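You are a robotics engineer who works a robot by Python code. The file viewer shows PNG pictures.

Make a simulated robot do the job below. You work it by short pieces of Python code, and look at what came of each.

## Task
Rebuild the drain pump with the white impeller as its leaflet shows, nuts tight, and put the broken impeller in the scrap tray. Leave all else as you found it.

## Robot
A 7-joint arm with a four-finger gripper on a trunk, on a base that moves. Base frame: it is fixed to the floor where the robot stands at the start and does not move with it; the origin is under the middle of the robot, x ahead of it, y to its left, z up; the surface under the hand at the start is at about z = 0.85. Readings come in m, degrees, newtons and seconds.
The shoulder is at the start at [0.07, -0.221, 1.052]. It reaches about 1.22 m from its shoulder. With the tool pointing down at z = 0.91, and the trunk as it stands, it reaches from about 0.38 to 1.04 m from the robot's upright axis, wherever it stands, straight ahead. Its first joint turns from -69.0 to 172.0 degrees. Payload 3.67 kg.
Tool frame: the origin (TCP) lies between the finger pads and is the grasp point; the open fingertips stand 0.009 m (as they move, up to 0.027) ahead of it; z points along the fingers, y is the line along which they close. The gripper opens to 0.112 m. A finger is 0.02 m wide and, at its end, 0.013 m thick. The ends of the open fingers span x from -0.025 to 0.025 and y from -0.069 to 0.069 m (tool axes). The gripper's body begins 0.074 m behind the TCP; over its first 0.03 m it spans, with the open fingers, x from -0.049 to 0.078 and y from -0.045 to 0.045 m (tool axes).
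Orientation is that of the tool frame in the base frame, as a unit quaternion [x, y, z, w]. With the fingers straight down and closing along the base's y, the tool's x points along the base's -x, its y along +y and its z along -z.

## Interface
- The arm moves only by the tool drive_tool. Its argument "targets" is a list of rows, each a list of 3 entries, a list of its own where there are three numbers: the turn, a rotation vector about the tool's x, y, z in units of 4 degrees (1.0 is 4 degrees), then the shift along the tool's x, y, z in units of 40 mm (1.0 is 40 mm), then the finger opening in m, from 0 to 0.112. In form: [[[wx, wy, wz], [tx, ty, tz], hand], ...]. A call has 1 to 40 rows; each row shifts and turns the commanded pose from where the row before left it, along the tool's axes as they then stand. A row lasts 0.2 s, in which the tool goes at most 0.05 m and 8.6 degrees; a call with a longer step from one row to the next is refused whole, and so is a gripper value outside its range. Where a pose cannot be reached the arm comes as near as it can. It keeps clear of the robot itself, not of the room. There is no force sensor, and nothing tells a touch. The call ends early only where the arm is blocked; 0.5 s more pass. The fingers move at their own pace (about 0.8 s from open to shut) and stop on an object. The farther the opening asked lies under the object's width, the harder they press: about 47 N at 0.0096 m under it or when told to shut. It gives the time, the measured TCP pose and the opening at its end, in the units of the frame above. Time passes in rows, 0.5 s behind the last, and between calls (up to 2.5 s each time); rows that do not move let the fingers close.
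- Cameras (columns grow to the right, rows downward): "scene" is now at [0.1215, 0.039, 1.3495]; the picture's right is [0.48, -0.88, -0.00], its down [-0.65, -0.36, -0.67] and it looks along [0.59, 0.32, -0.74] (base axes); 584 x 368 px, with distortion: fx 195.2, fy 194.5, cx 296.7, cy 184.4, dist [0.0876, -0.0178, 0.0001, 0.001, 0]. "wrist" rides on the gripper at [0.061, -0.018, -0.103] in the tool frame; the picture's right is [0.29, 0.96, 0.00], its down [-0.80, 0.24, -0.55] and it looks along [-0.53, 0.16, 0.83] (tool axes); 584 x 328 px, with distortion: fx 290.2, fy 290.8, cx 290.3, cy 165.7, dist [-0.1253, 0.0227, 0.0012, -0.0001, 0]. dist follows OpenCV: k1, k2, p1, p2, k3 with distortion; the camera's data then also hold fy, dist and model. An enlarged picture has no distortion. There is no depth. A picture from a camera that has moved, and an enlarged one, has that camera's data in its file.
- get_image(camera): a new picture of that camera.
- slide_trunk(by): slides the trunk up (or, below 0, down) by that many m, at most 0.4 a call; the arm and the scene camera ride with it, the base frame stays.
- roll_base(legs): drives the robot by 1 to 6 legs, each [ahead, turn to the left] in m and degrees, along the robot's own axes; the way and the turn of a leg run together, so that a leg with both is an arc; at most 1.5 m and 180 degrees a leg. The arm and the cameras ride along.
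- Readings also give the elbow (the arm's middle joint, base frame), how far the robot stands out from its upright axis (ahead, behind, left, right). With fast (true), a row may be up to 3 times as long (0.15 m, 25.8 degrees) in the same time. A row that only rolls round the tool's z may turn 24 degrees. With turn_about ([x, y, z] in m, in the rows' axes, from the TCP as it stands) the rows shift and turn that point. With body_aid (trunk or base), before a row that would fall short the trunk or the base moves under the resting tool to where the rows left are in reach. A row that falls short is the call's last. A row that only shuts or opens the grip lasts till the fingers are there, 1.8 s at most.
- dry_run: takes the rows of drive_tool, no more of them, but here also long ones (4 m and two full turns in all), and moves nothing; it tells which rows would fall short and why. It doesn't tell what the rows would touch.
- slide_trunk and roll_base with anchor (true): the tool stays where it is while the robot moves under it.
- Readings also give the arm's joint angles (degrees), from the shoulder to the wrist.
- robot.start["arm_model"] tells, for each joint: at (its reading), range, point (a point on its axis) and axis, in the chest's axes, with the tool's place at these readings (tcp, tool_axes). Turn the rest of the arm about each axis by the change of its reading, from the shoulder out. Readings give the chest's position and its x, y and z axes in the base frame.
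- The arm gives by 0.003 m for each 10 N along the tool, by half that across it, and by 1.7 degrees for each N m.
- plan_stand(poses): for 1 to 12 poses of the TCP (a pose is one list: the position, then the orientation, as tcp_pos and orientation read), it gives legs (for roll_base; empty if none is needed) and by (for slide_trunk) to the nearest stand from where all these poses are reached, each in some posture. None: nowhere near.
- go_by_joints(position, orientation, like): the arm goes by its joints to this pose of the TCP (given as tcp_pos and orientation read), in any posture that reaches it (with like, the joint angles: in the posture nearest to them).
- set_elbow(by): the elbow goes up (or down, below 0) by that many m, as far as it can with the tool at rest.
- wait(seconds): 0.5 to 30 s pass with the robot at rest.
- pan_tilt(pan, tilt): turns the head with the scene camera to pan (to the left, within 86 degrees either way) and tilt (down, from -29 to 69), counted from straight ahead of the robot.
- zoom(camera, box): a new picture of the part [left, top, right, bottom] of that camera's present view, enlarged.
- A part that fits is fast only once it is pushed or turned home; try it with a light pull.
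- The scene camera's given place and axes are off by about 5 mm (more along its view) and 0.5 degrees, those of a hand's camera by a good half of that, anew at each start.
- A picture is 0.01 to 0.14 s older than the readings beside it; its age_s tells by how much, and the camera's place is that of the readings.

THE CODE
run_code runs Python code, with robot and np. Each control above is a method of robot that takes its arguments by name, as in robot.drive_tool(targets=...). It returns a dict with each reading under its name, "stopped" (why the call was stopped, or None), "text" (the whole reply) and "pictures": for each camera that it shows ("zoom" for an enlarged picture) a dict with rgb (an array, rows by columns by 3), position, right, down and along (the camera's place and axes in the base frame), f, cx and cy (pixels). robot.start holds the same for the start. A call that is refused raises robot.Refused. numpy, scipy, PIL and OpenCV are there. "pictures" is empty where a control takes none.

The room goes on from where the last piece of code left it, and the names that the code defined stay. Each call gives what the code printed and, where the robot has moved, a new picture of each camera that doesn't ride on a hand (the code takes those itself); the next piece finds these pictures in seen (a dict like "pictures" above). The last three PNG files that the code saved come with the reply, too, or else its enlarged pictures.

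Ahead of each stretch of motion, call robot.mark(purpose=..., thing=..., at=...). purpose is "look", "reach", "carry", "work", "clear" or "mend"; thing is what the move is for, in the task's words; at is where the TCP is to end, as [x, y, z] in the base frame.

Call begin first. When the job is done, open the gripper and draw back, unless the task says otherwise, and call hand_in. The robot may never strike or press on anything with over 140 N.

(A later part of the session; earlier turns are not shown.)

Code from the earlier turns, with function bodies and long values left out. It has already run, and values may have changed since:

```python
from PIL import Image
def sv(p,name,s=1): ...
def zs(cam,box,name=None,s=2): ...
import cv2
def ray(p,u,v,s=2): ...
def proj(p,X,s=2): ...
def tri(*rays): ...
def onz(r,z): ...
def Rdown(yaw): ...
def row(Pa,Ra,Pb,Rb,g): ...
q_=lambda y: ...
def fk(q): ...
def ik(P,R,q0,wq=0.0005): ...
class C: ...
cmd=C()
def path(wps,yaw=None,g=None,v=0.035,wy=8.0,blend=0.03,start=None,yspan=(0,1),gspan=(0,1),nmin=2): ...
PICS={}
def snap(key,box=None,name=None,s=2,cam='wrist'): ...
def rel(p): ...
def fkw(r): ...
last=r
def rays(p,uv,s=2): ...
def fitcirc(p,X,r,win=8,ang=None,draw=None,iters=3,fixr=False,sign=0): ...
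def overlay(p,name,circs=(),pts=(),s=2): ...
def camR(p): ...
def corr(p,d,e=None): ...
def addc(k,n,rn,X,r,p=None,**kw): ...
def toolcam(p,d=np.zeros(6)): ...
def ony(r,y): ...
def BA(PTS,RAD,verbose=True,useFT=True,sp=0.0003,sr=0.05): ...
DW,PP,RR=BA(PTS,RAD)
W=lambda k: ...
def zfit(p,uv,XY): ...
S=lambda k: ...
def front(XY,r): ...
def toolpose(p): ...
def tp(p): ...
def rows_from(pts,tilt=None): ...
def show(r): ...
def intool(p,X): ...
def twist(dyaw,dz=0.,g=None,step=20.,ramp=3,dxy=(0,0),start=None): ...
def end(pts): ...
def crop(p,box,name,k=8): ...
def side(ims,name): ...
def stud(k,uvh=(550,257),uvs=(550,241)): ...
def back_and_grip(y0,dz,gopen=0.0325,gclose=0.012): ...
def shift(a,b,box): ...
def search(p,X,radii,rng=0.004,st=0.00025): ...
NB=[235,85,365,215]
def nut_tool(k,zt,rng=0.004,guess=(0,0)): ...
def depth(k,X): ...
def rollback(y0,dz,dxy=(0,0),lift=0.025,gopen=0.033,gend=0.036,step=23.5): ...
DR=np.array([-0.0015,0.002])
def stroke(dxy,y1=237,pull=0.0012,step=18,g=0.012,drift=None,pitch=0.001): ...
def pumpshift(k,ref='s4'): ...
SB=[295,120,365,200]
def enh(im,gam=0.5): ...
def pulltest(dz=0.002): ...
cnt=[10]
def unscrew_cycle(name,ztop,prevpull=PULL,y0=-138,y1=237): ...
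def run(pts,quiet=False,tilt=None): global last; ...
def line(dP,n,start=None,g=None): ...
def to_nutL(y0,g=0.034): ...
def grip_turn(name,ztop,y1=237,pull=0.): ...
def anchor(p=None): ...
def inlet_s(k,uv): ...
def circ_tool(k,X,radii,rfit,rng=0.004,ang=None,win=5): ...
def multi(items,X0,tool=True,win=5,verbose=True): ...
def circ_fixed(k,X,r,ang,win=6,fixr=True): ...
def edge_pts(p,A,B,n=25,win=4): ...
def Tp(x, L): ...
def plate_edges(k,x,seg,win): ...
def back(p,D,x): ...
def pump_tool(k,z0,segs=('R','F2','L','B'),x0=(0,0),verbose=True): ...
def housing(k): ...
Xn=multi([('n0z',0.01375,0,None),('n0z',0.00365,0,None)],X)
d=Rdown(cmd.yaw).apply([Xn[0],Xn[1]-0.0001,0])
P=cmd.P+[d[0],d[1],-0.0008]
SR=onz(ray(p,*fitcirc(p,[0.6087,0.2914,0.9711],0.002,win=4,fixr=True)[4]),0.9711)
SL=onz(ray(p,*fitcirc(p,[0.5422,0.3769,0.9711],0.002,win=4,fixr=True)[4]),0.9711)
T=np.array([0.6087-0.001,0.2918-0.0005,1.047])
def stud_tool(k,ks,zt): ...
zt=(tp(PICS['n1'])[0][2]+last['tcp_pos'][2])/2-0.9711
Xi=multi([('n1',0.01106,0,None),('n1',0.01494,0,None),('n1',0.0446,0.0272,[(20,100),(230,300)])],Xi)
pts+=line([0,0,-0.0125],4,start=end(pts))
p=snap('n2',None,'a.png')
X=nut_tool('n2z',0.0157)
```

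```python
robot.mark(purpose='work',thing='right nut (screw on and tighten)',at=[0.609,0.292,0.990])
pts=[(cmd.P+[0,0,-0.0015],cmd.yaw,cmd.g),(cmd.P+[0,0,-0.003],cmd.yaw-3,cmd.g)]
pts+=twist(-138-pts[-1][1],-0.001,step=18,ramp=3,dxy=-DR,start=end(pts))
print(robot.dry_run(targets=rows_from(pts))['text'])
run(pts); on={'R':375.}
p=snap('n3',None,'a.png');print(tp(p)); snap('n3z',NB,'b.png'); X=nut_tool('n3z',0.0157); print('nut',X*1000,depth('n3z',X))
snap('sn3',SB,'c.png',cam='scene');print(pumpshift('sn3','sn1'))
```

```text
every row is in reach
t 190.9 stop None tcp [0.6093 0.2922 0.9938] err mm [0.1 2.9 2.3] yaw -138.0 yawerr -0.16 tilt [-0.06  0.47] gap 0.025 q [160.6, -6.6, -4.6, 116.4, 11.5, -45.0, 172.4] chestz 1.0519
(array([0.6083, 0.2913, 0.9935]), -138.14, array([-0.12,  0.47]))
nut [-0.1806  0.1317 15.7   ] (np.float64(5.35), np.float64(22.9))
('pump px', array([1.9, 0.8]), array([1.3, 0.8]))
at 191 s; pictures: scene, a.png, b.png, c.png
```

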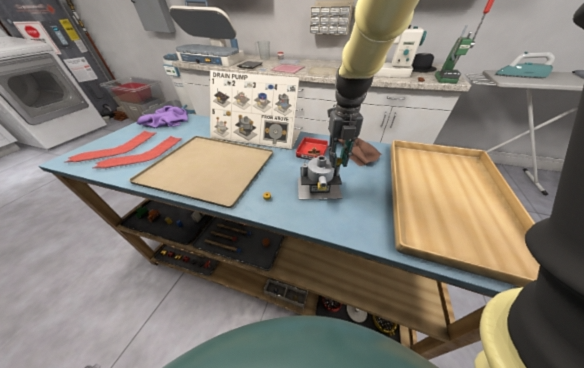

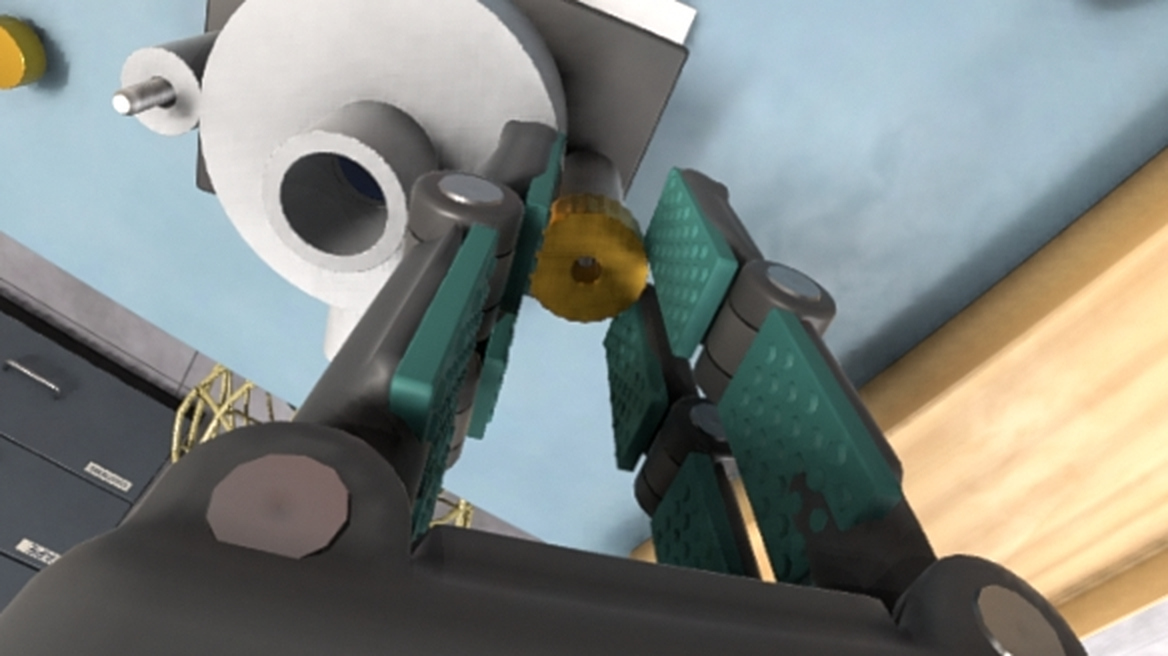

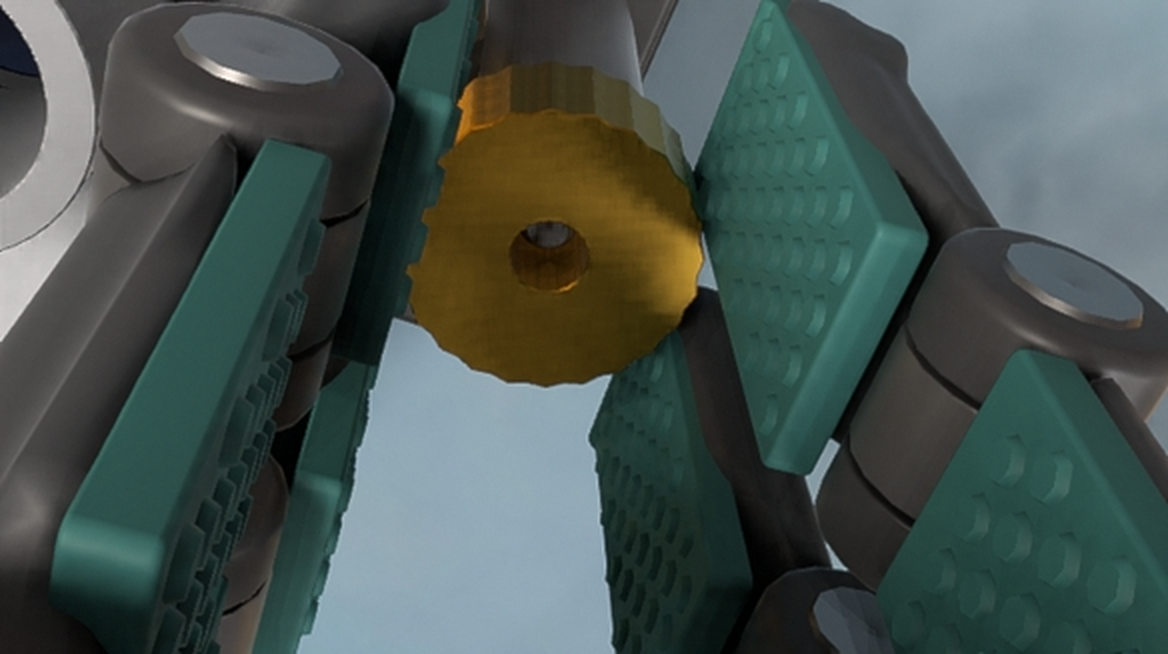

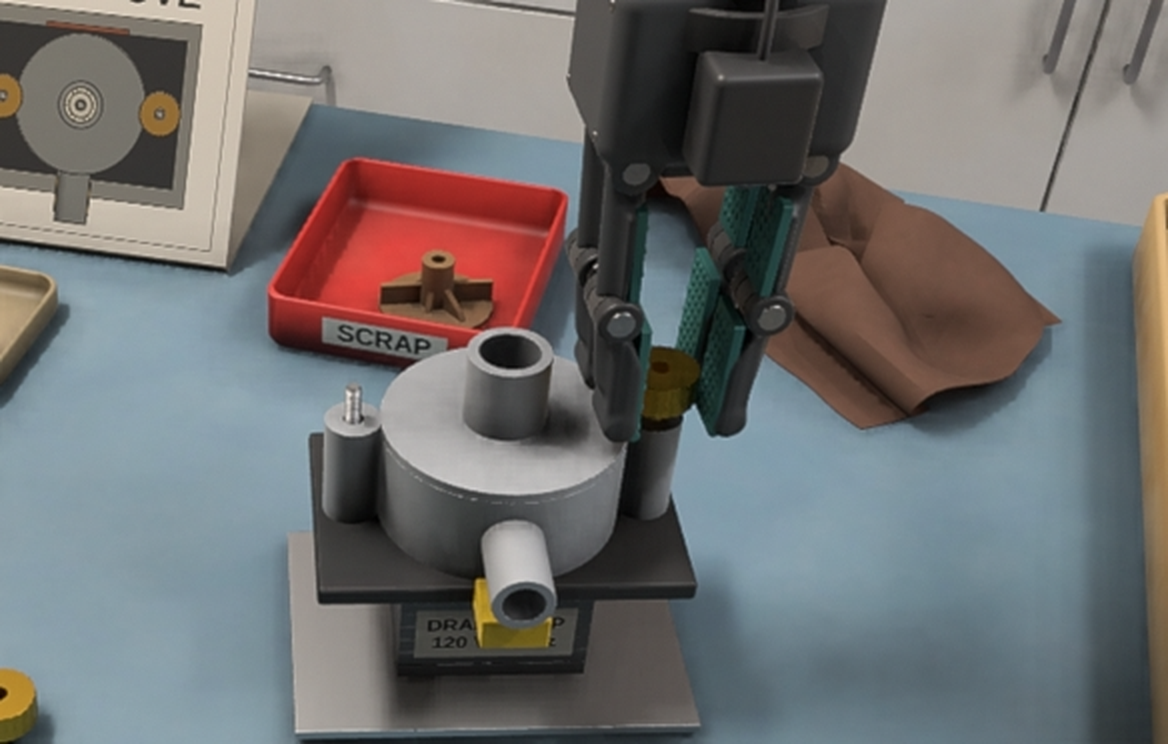

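```python
def grip_on(name,ztop,y1,dz=None,drift=None,step=18,g=0.012):
    cnt[0]+=1;k='w%dz'%cnt[0]
    p=snap(k,NB); zt=(tp(p)[0][2]+last['tcp_pos'][2])/2-ztop; X=nut_tool(k,zt); X2=multi([(k,0.01375,0,None),(k,0.00365,0,None)],X,verbose=False)
    X=nut_tool(k,(zt+X2[2])/2); d=Rdown(cmd.yaw).apply([X[0]+0.0002,X[1]-0.0002,0]); dp=depth(k,X); print('  nut in tool',X*1000,'zt',round(zt*1000,1),round(X2[2]*1000,1),'depth',dp,'corr',d[:2]*1000)
    assert np.hypot(*d[:2])<0.0035
    if y1 is None: return d,dp
    ya=cmd.yaw; P=cmd.P+[d[0],d[1],0]; pts=[(P,cmd.yaw,cmd.g)] if np.hypot(*d[:2])>0.0005 else []
    if not pts: P=cmd.P.copy()
    pts+=[(P,cmd.yaw,g)]; fr=(ya-y1)/375
    pts+=twist(y1-ya,(y1-ya)/360*0.001,step=step,ramp=3,start=end(pts),dxy=-DR*fr)
    run(pts); on[name]+=ya-cmd.yaw
    p=snap(k+'e',NB,'a.png'); X=nut_tool(k+'e',0.0157)
    print('  on',on,'cam z',tp(p)[0][2],'nut',X*1000,depth(k+'e',X))
cnt[0]=40
run(rollback(237,0.001,dxy=DR))
grip_on('R',0.9765,-133)
snap('sn4',SB,'c.png',cam='scene');print(pumpshift('sn4','sn1'))
```

```text
t 196.0 stop None tcp [0.6091 0.292  0.9935] err mm [1.4 0.7 1. ] yaw 237.0 yawerr 0.23 tilt [0. 0.] gap 0.036 q [133.0, 49.4, 56.1, 116.4, -65.6, -79.8, -136.0] chestz 1.0524
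  nut in tool [-0.1481  0.2996 15.8065] zt 16.6 15.0 depth (np.float64(5.8), np.float64(25.1)) corr [ 0.1118 -0.0107]
t 201.5 stop None tcp [0.6095 0.2906 0.9925] err mm [0.3 1.3 1. ] yaw -133.0 yawerr 0.03 tilt [-0.09  0.21] gap 0.0251 q [160.0, -10.8, -7.6, 116.3, 18.0, -46.2, 161.2] chestz 1.0521
  on {'R': 745.0} cam z 0.9919047286802826 nut [-0.9436  0.2579 15.7   ] (np.float64(5.15), np.float64(11.6))
('pump px', array([7.8, 4.3]), array([ 7.7, -0.3]))
at 202 s; pictures: scene, a.png, c.png
```

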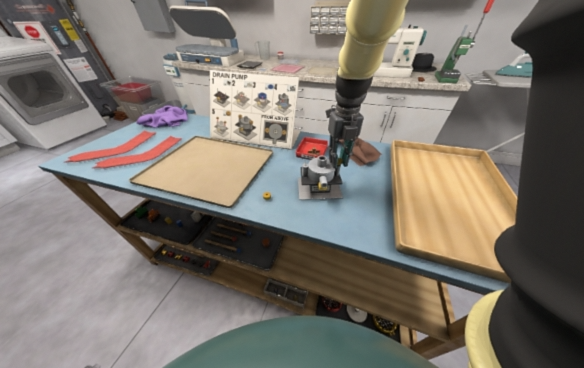

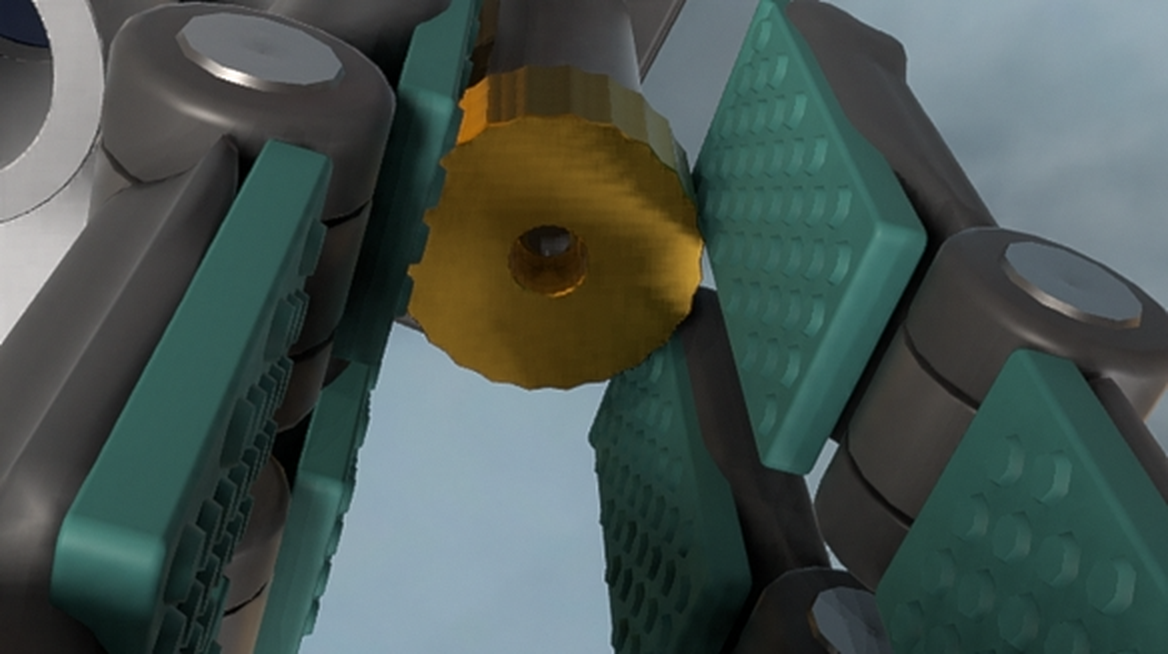

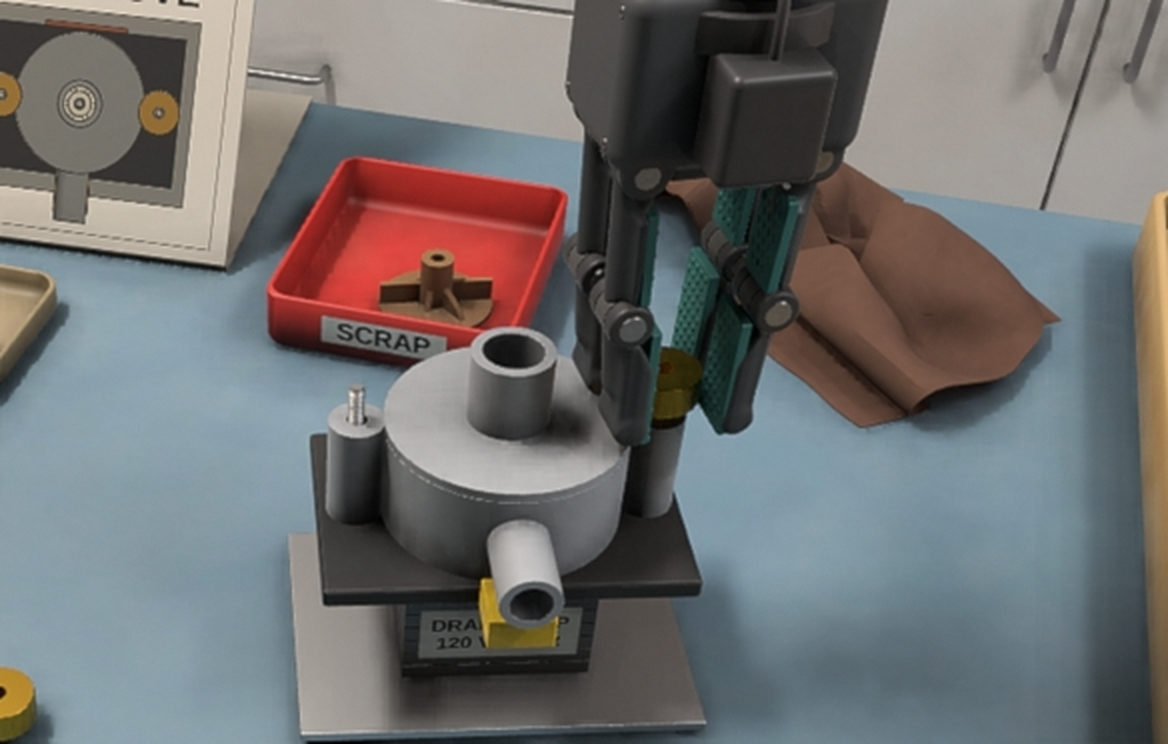

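```python
HB=[275,118,312,150]
p=snap('d1',HB); enh(Image.fromarray(p['rgb']).resize((1168,656),Image.LANCZOS),0.7).save('a.png')
X=nut_tool('d1',0.0148,rng=0.002); print(X*1000,depth('d1',X))
side([enh(crop(PICS[k],(245,98,305,155),None,5),0.7) for k in ('n3z','w41z','w41ze','w8z','w9z')],'b.png')
```

```text
[-0.4562  0.1643 14.8   ] (np.float64(4.7), np.float64(45.2))
at 202 s; pictures: a.png, b.png
```

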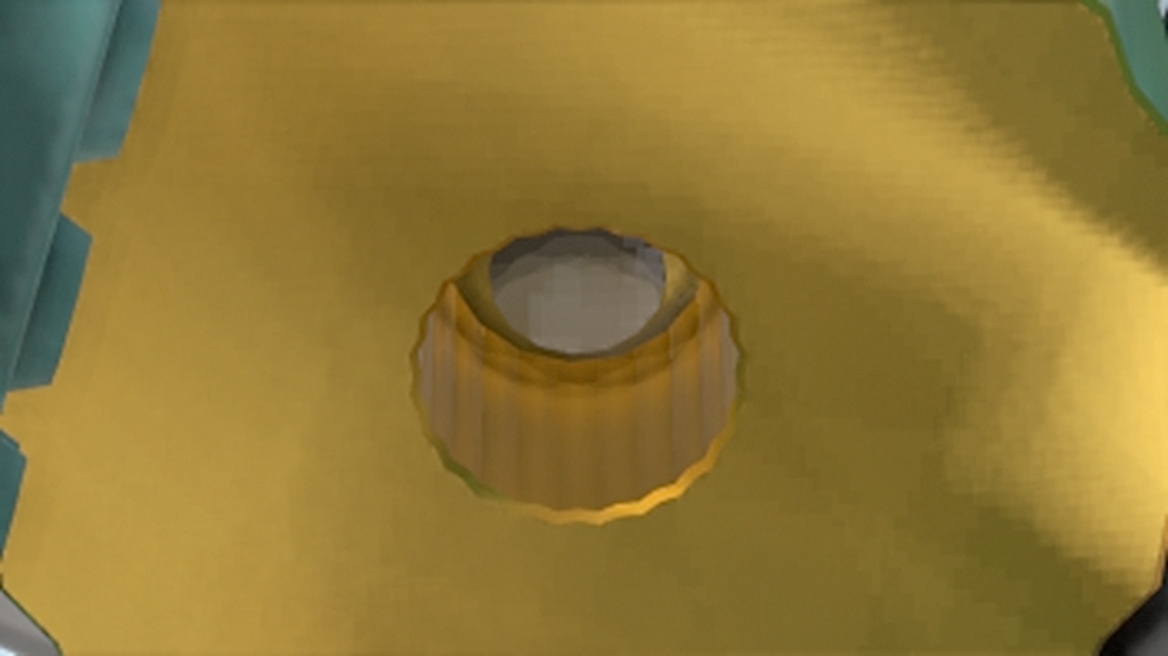

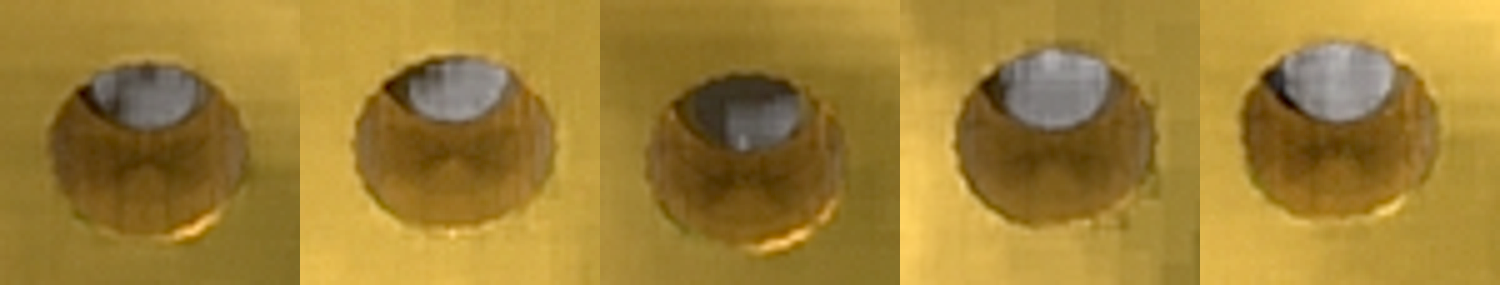

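```python
DR0=DR.copy()
run(rollback(245,0.0,dxy=DR0*0.8))
DR=DR0*0.3
grip_on('R',0.976,-133)
p=snap('d2',HB); enh(Image.fromarray(p['rgb']).resize((1168,656),Image.LANCZOS),0.7).save('b.png')
X=nut_tool('d2',0.0152,rng=0.002); print(X*1000,depth('d2',X))
snap('sn5',SB,'c.png',cam='scene');print(pumpshift('sn5','sn4'))
```

```text
t 206.5 stop None tcp [0.6079 0.291  0.9931] err mm [-0.1  0.1  1.6] yaw 245.0 yawerr 0.25 tilt [ 0.22 -0.13] gap 0.0359 q [133.5, 49.1, 55.7, 116.2, -65.3, -79.8, -144.3] chestz 1.0517
  nut in tool [-0.7352  1.4796 16.9977] zt 17.1 16.9 depth (np.float64(4.55), np.float64(29.3)) corr [ 0.9335 -1.0258]
t 212.3 stop None tcp [0.6105 0.2906 0.9915] err mm [1.1 1.3 1.1] yaw -133.0 yawerr -0.12 tilt [-0.15  0.06] gap 0.0249 q [160.0, -10.5, -7.4, 116.2, 17.4, -46.3, 161.9] chestz 1.0519
  on {'R': 1123.0} cam z 0.9921046441582072 nut [ 0.122  -0.1611 15.7   ] (np.float64(3.05), np.float64(24.0))
[ 0.007  -0.0013 15.2   ] (np.float64(3.65), np.float64(64.0))
('pump px', array([ 0.1, -0.5]), array([-0.4, -0.1]))
at 212 s; pictures: scene, a.png, b.png, c.png
```

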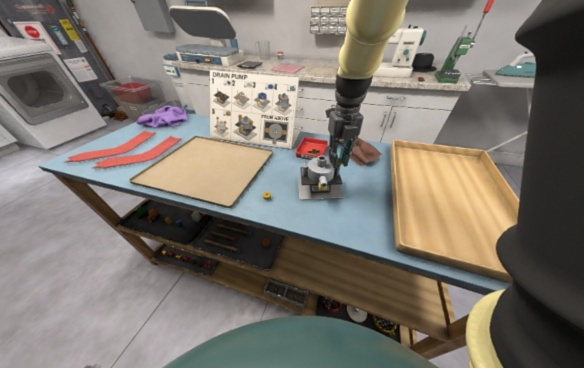

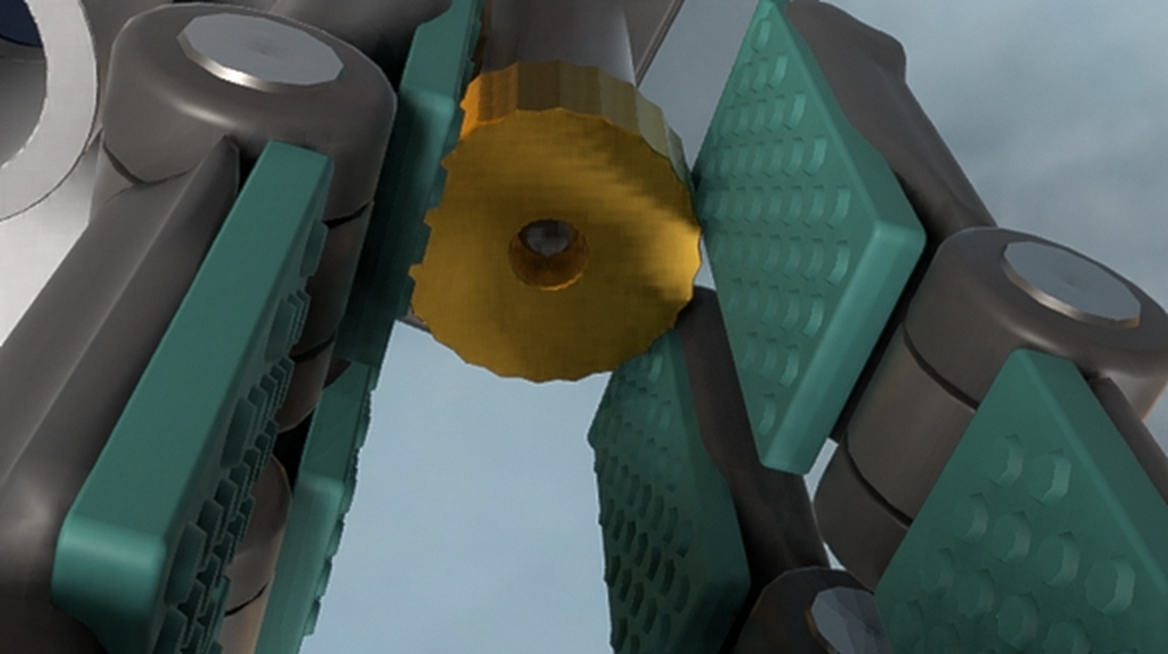

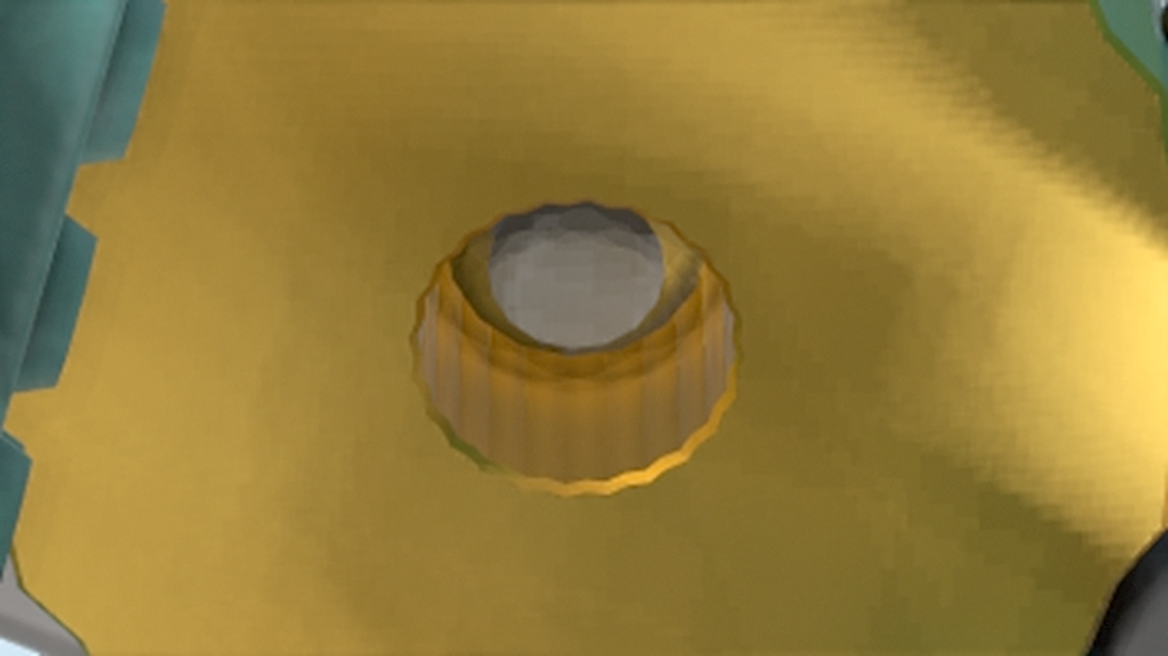

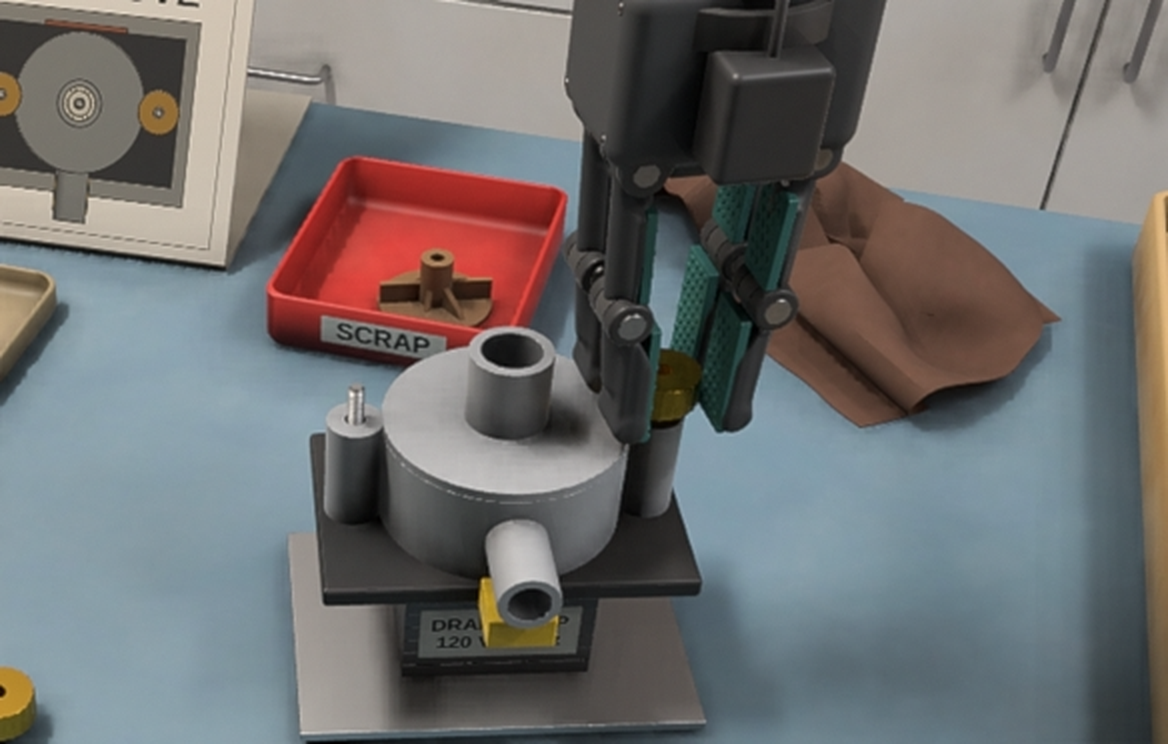

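```python
run(rollback(245,-0.0008,dxy=DR0*0.35))
grip_on('R',0.975,5)
p=snap('d3',HB); enh(Image.fromarray(p['rgb']).resize((1168,656),Image.LANCZOS),0.7).save('b.png')
X=nut_tool('d3',0.0157,rng=0.002); print(X*1000,depth('d3',X))
snap('sn6',SB,'c.png',cam='scene');print(pumpshift('sn6','sn5'))
```

```text
t 217.4 stop None tcp [0.611  0.2928 0.9928] err mm [2.2 2.8 3.2] yaw 245.0 yawerr 0.09 tilt [ 0.16 -0.03] gap 0.0356 q [133.1, 49.3, 56.0, 116.3, -65.5, -79.8, -144.0] chestz 1.052
  nut in tool [-1.0826  1.0083 16.9354] zt 17.2 16.7 depth (np.float64(3.65), np.float64(42.2)) corr [ 0.3595 -1.1415]
t 221.7 stop None tcp [0.6097 0.2904 0.9915] err mm [0.2 1.9 2.5] yaw 5.0 yawerr -0.3 tilt [-0.01  0.23] gap 0.0254 q [156.8, 23.9, 18.2, 116.4, -36.7, -52.7, 73.0] chestz 1.0526
  on {'R': 1363.0} cam z 0.9913078932902 nut [ 0.8716  0.0932 15.7   ] (np.float64(2.6), np.float64(71.5))
[ 0.5642  0.1713 15.7   ] (np.float64(3.05), np.float64(119.9))
('pump px', array([-0.5, -4.5]), array([-0.5,  0.7]))
at 222 s; pictures: scene, a.png, b.png, c.png
```

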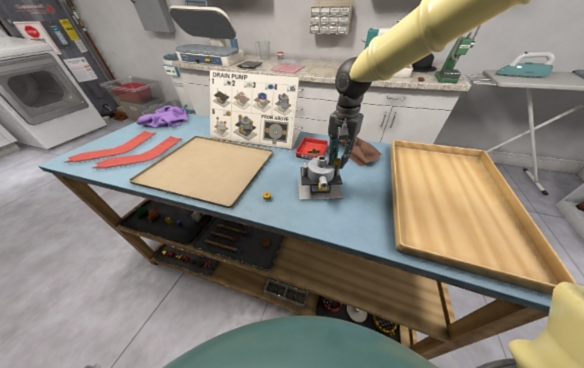

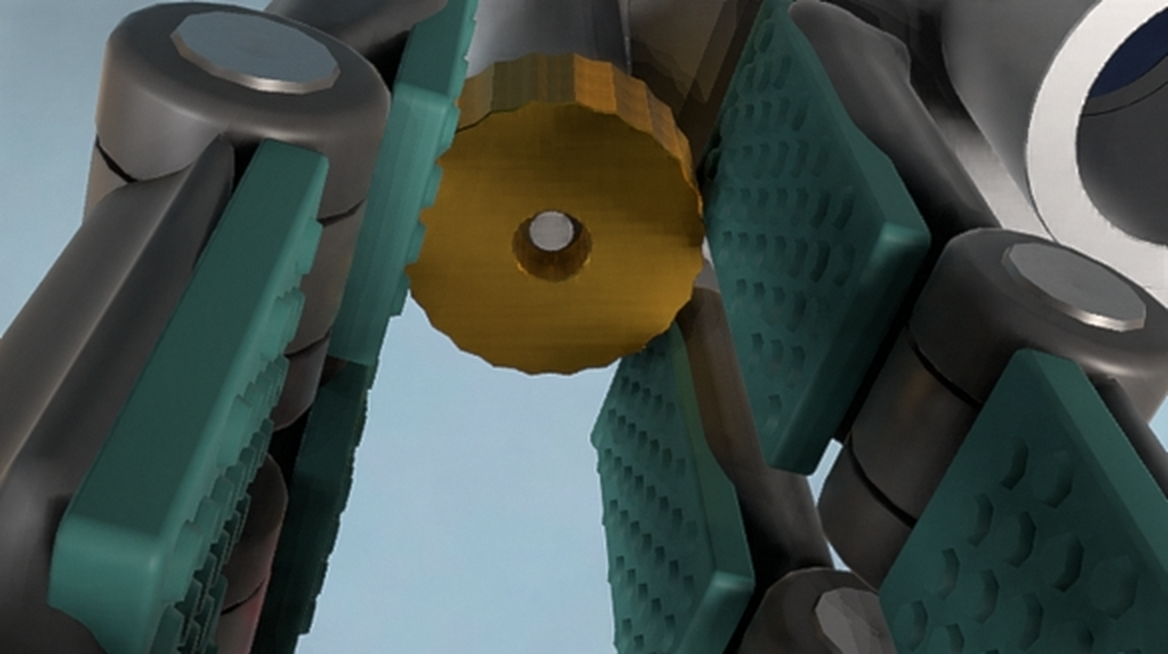

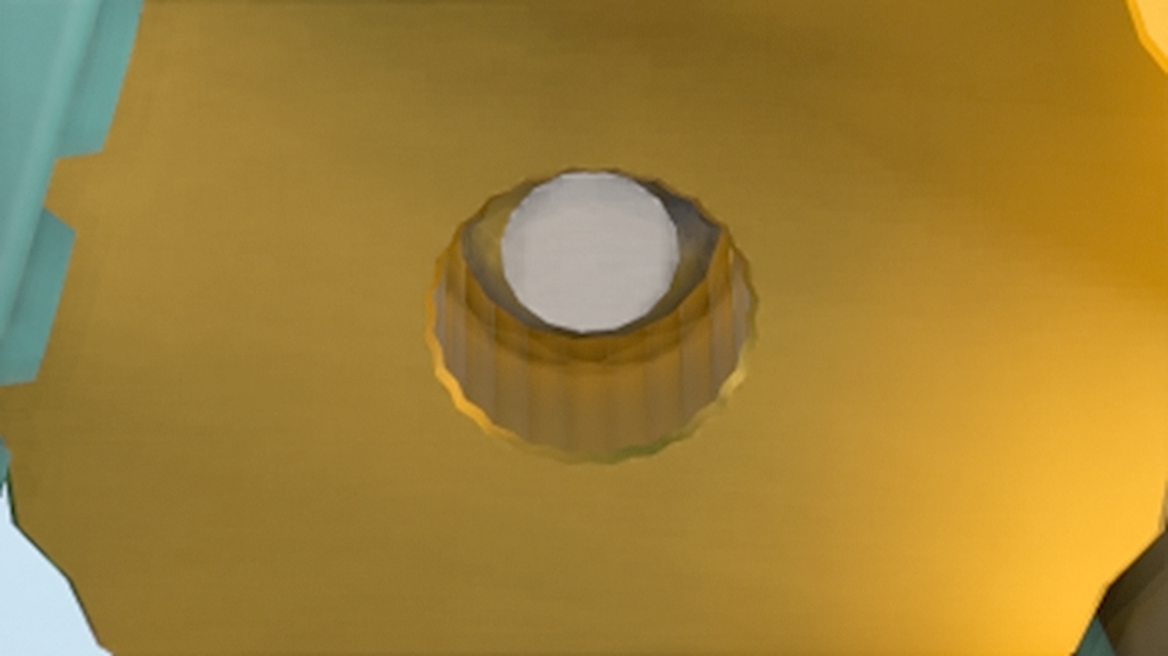

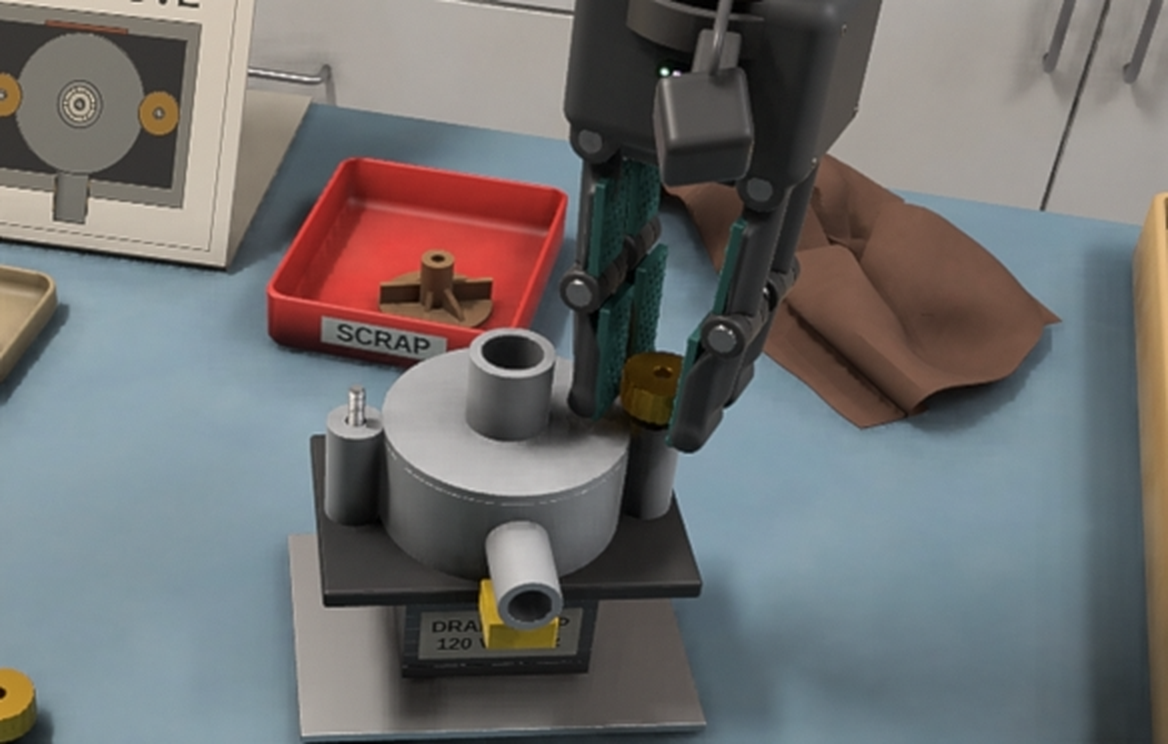

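```python
def knurl(k,zt=0.0165):
    p=toolcam(PICS[k],DW); X=nut_tool(k,zt); a=np.radians(np.r_[np.arange(-55,50,1.),np.arange(150,215,1.)]); c=np.c_[np.cos(a),np.sin(a),0*a]
    u=proj(p,X+0.01375*c,1); n=proj(p,X+0.0142*c,1)-u; sc=np.linalg.norm(n,axis=1); n/=sc[:,None]
    E=edge_pts(p,u,n,win=4); r=((E-u)*n).sum(1)/sc*0.45; ok=~np.isnan(r)&(np.abs(np.nan_to_num(r))<0.8); a=a[ok]; r=r[ok]
    out=[]
    for N in (24,):
        A=np.c_[np.cos(N*a),np.sin(N*a),np.ones_like(a),np.cos(a),np.sin(a),np.cos(2*a)]; co=np.linalg.lstsq(A,r,rcond=None)[0]; out=(round(float(np.degrees(np.arctan2(co[1],co[0]))/N),1),round(float(np.hypot(*co[:2])),2))
    return out
def pumppos(k,guessL,guessI):
    p=S(k); I=search(p,[*guessI[:2],0.9857],[0.011,0.015],0.004,0.0005); I=fitcirc(p,I,0.011,win=4,fixr=True)[0]
    Hs=fitcirc(p,[I[0],I[1],0.9578],0.0446,win=5,ang=[(170,260)],fixr=True)[0]
    return I
def tmpl(a,b,box,m=20):
    A=cv2.cvtColor(PICS[a]['rgb'],cv2.COLOR_RGB2GRAY).astype(np.float32);B=cv2.cvtColor(PICS[b]['rgb'],cv2.COLOR_RGB2GRAY).astype(np.float32)
    x0,y0,x1,y1=[v//2 for v in box]; xa,ya=max(0,x0-m),max(0,y0-m)
    res=cv2.matchTemplate(B[ya:y1+m,xa:x1+m],A[y0:y1,x0:x1],cv2.TM_CCOEFF_NORMED); j,i=np.unravel_index(res.argmax(),res.shape)
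    sub=lambda a,b,c:(a-c)/(2*(a-2*b+c))
    try: dx=sub(*res[j,i-1:i+2]);dy=sub(*res[j-1:j+2,i])
    except Exception: dx=dy=0
    return np.array([i+dx+xa-x0,j+dy+ya-y0])*2
def pumpturn(a,b):
    bg=(tmpl(a,b,(130,80,200,150))+tmpl(a,b,(830,380,930,440)))/2; p=S(a); A=[];B=[]
    for box,uv,z in (((305,570,350,612),(326,595),0.9146),((672,560,716,600),(700,582),0.9146),((495,575,565,630),(530,604),0.933)):
        s=tmpl(a,b,box)-bg; A.append(onz(ray(p,*uv),z)[:2]); B.append(onz(ray(p,*(np.array(uv)+s)),z)[:2])
    A=np.array(A);B=np.array(B); a0=A-A.mean(0); b0=B-B.mean(0)
    return round(float(np.degrees(np.arctan2((a0[:,0]*b0[:,1]-a0[:,1]*b0[:,0]).sum(),(a0*b0).sum()))),2),((B-A).mean(0)*1000).round(1)
for k in ('g1','w5z','w6z','w43ze'): print(k,knurl(k))
print(pumpturn('sn5','sn6'),pumpturn('sn3','sn4'))
def tighten(ref,step=11,nmax=9,zt=0.0168):
    snap('t0',NB); k0=knurl('t0',zt)[0]
    for i in range(nmax):
        r=run([(cmd.P+[0,0,-0.00001],cmd.yaw-step/2,cmd.g),(cmd.P+[0,0,-0.00003],cmd.yaw-step,cmd.g)],quiet=True)
        p=snap('t1',NB); snap('ts',SB,cam='scene'); snap('td',HB)
        lag=(tp(p)[1]-cmd.yaw+180)%360-180; kn=knurl('t1',zt); sl=(kn[0]-k0+7.5)%15-7.5; pt=pumpturn(ref,'ts')
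        print('yaw',cmd.yaw,'lag',round(lag,2),'slip',round(sl,1),kn[1],'pump',pt,'depth',depth('td',nut_tool('td',0.0157,rng=0.002))[0],'gap',r['finger_gap'])
        if abs(pt[0])>0.7 or abs(sl)>2.0 or lag>0.9: break
    sv(PICS['t1'],'a.png',2); sv(PICS['ts'],'c.png',2)
tighten('sn6')
```

```text
g1 (4.5, 0.17)
w5z (5.4, 0.1)
w6z (5.9, 0.13)
w43ze (6.0, 0.16)
(0.0, array([-0.3, -0.1])) (0.94, array([ 0.8, -2.1]))
yaw -6.0 lag 0.06 slip -0.7 0.16 pump (0.01, array([-0.1,  0. ])) depth 3.1 gap 0.0254
yaw -17.0 lag -0.09 slip -0.7 0.13 pump (0.0, array([-0.,  0.])) depth 3.0 gap 0.0254
yaw -28.0 lag 0.08 slip -0.3 0.13 pump (0.01, array([0., 0.])) depth 2.95 gap 0.0254
yaw -39.0 lag 0.1 slip 0.1 0.18 pump (-0.01, array([0.1, 0.1])) depth 2.9 gap 0.0254
yaw -50.0 lag 0.06 slip 0.3 0.18 pump (-0.02, array([0.2, 0.1])) depth 3.25 gap 0.0254
yaw -61.0 lag 0.19 slip -0.1 0.16 pump (0.0, array([0., 0.])) depth 3.25 gap 0.0254
yaw -72.0 lag 0.28 slip 0.1 0.17 pump (-0.01, array([0.1, 0.1])) depth 3.2 gap 0.0254
yaw -83.0 lag 0.22 slip 0.0 0.16 pump (-0.01, array([0.1, 0.1])) depth 3.15 gap 0.0254
yaw -94.0 lag 0.86 slip 0.0 0.16 pump (-0.01, array([0.1, 0.1])) depth 3.15 gap 0.0254
at 228 s; pictures: scene, a.png, c.png
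```

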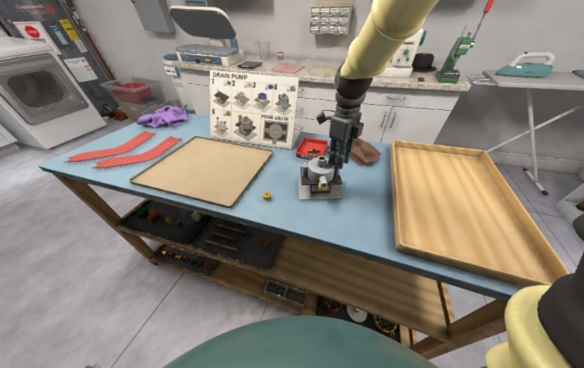

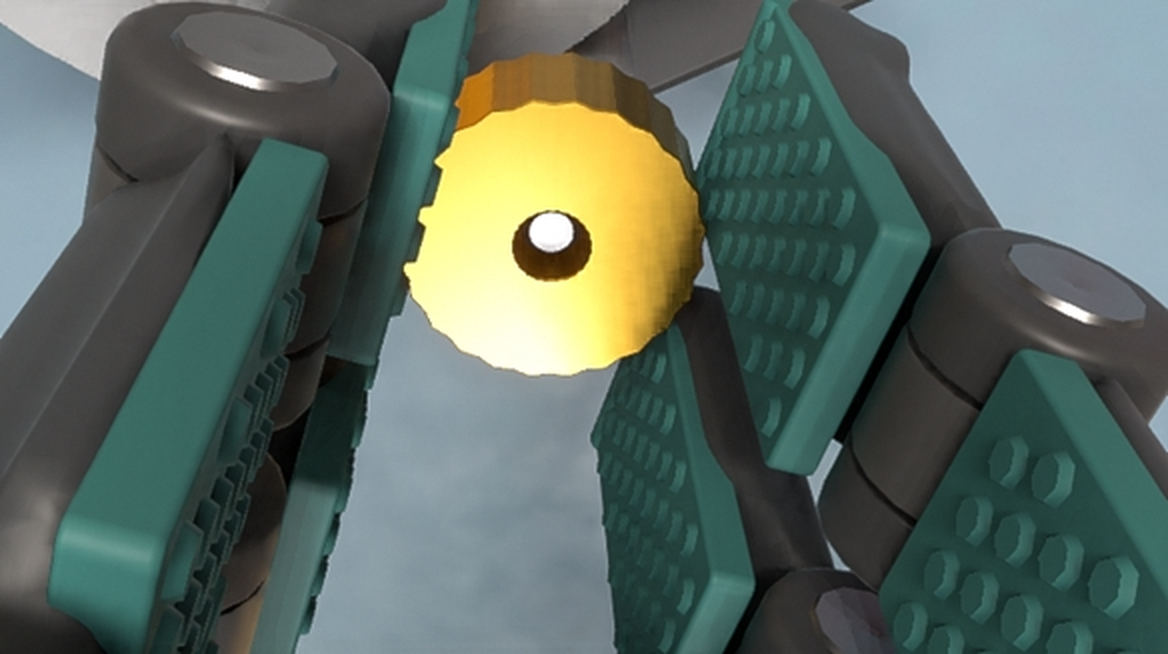

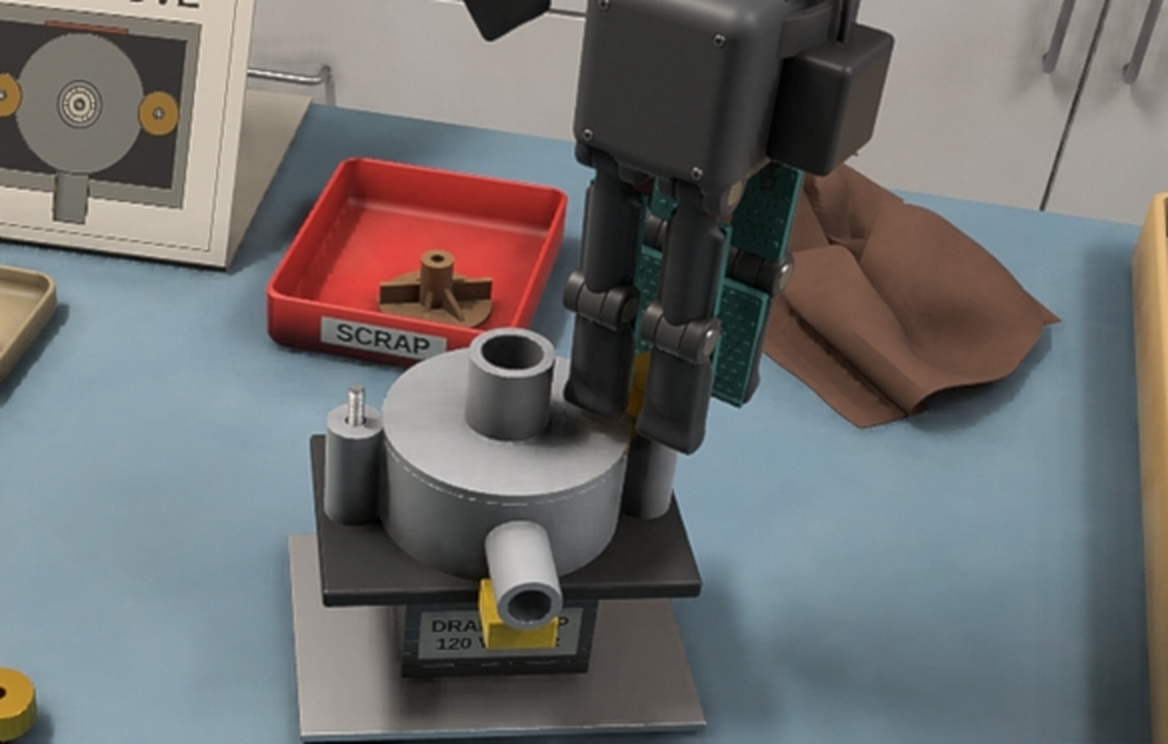

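```python
def tighten(ref,step=11,nmax=9,zt=0.0168,maxlag=0.6):
    snap('t0',NB); k0=knurl('t0',zt)[0]
    for i in range(nmax):
        r=run([(cmd.P+[0,0,-0.00001],cmd.yaw-step/2,cmd.g),(cmd.P+[0,0,-0.00003],cmd.yaw-step,cmd.g)],quiet=True)
        p=snap('t1',NB); snap('ts',SB,cam='scene'); snap('td',HB)
        lag=(tp(p)[1]-cmd.yaw+180)%360-180; kn=knurl('t1',zt); sl=(kn[0]-k0+7.5)%15-7.5; pt=pumpturn(ref,'ts')
        print('yaw',cmd.yaw,'lag',round(lag,2),'slip',round(sl,1),kn[1],'pump',pt,'depth',depth('td',nut_tool('td',0.0157,rng=0.002))[0],'gap',r['finger_gap'])
        if abs(pt[0])>0.7 or abs(sl)>2.0 or lag>maxlag: break
    sv(PICS['t1'],'a.png',2); sv(PICS['td'],'b.png',2); sv(PICS['ts'],'c.png',2)
tighten('sn6',step=4,nmax=4,maxlag=2.5)
```

```text
yaw -98.0 lag 0.63 slip -0.1 0.17 pump (-0.04, array([-0. ,  0.1])) depth 3.15 gap 0.0254
yaw -102.0 lag 0.74 slip -0.1 0.17 pump (-0.01, array([-0.1,  0.2])) depth 3.15 gap 0.0254
yaw -106.0 lag 0.98 slip -0.1 0.16 pump (-0.01, array([-0.1,  0.2])) depth 3.15 gap 0.0254
yaw -110.0 lag 1.22 slip -1.3 0.15 pump (-0.07, array([-0.1,  0.2])) depth 3.15 gap 0.0254
at 231 s; pictures: scene, a.png, b.png, c.png
```

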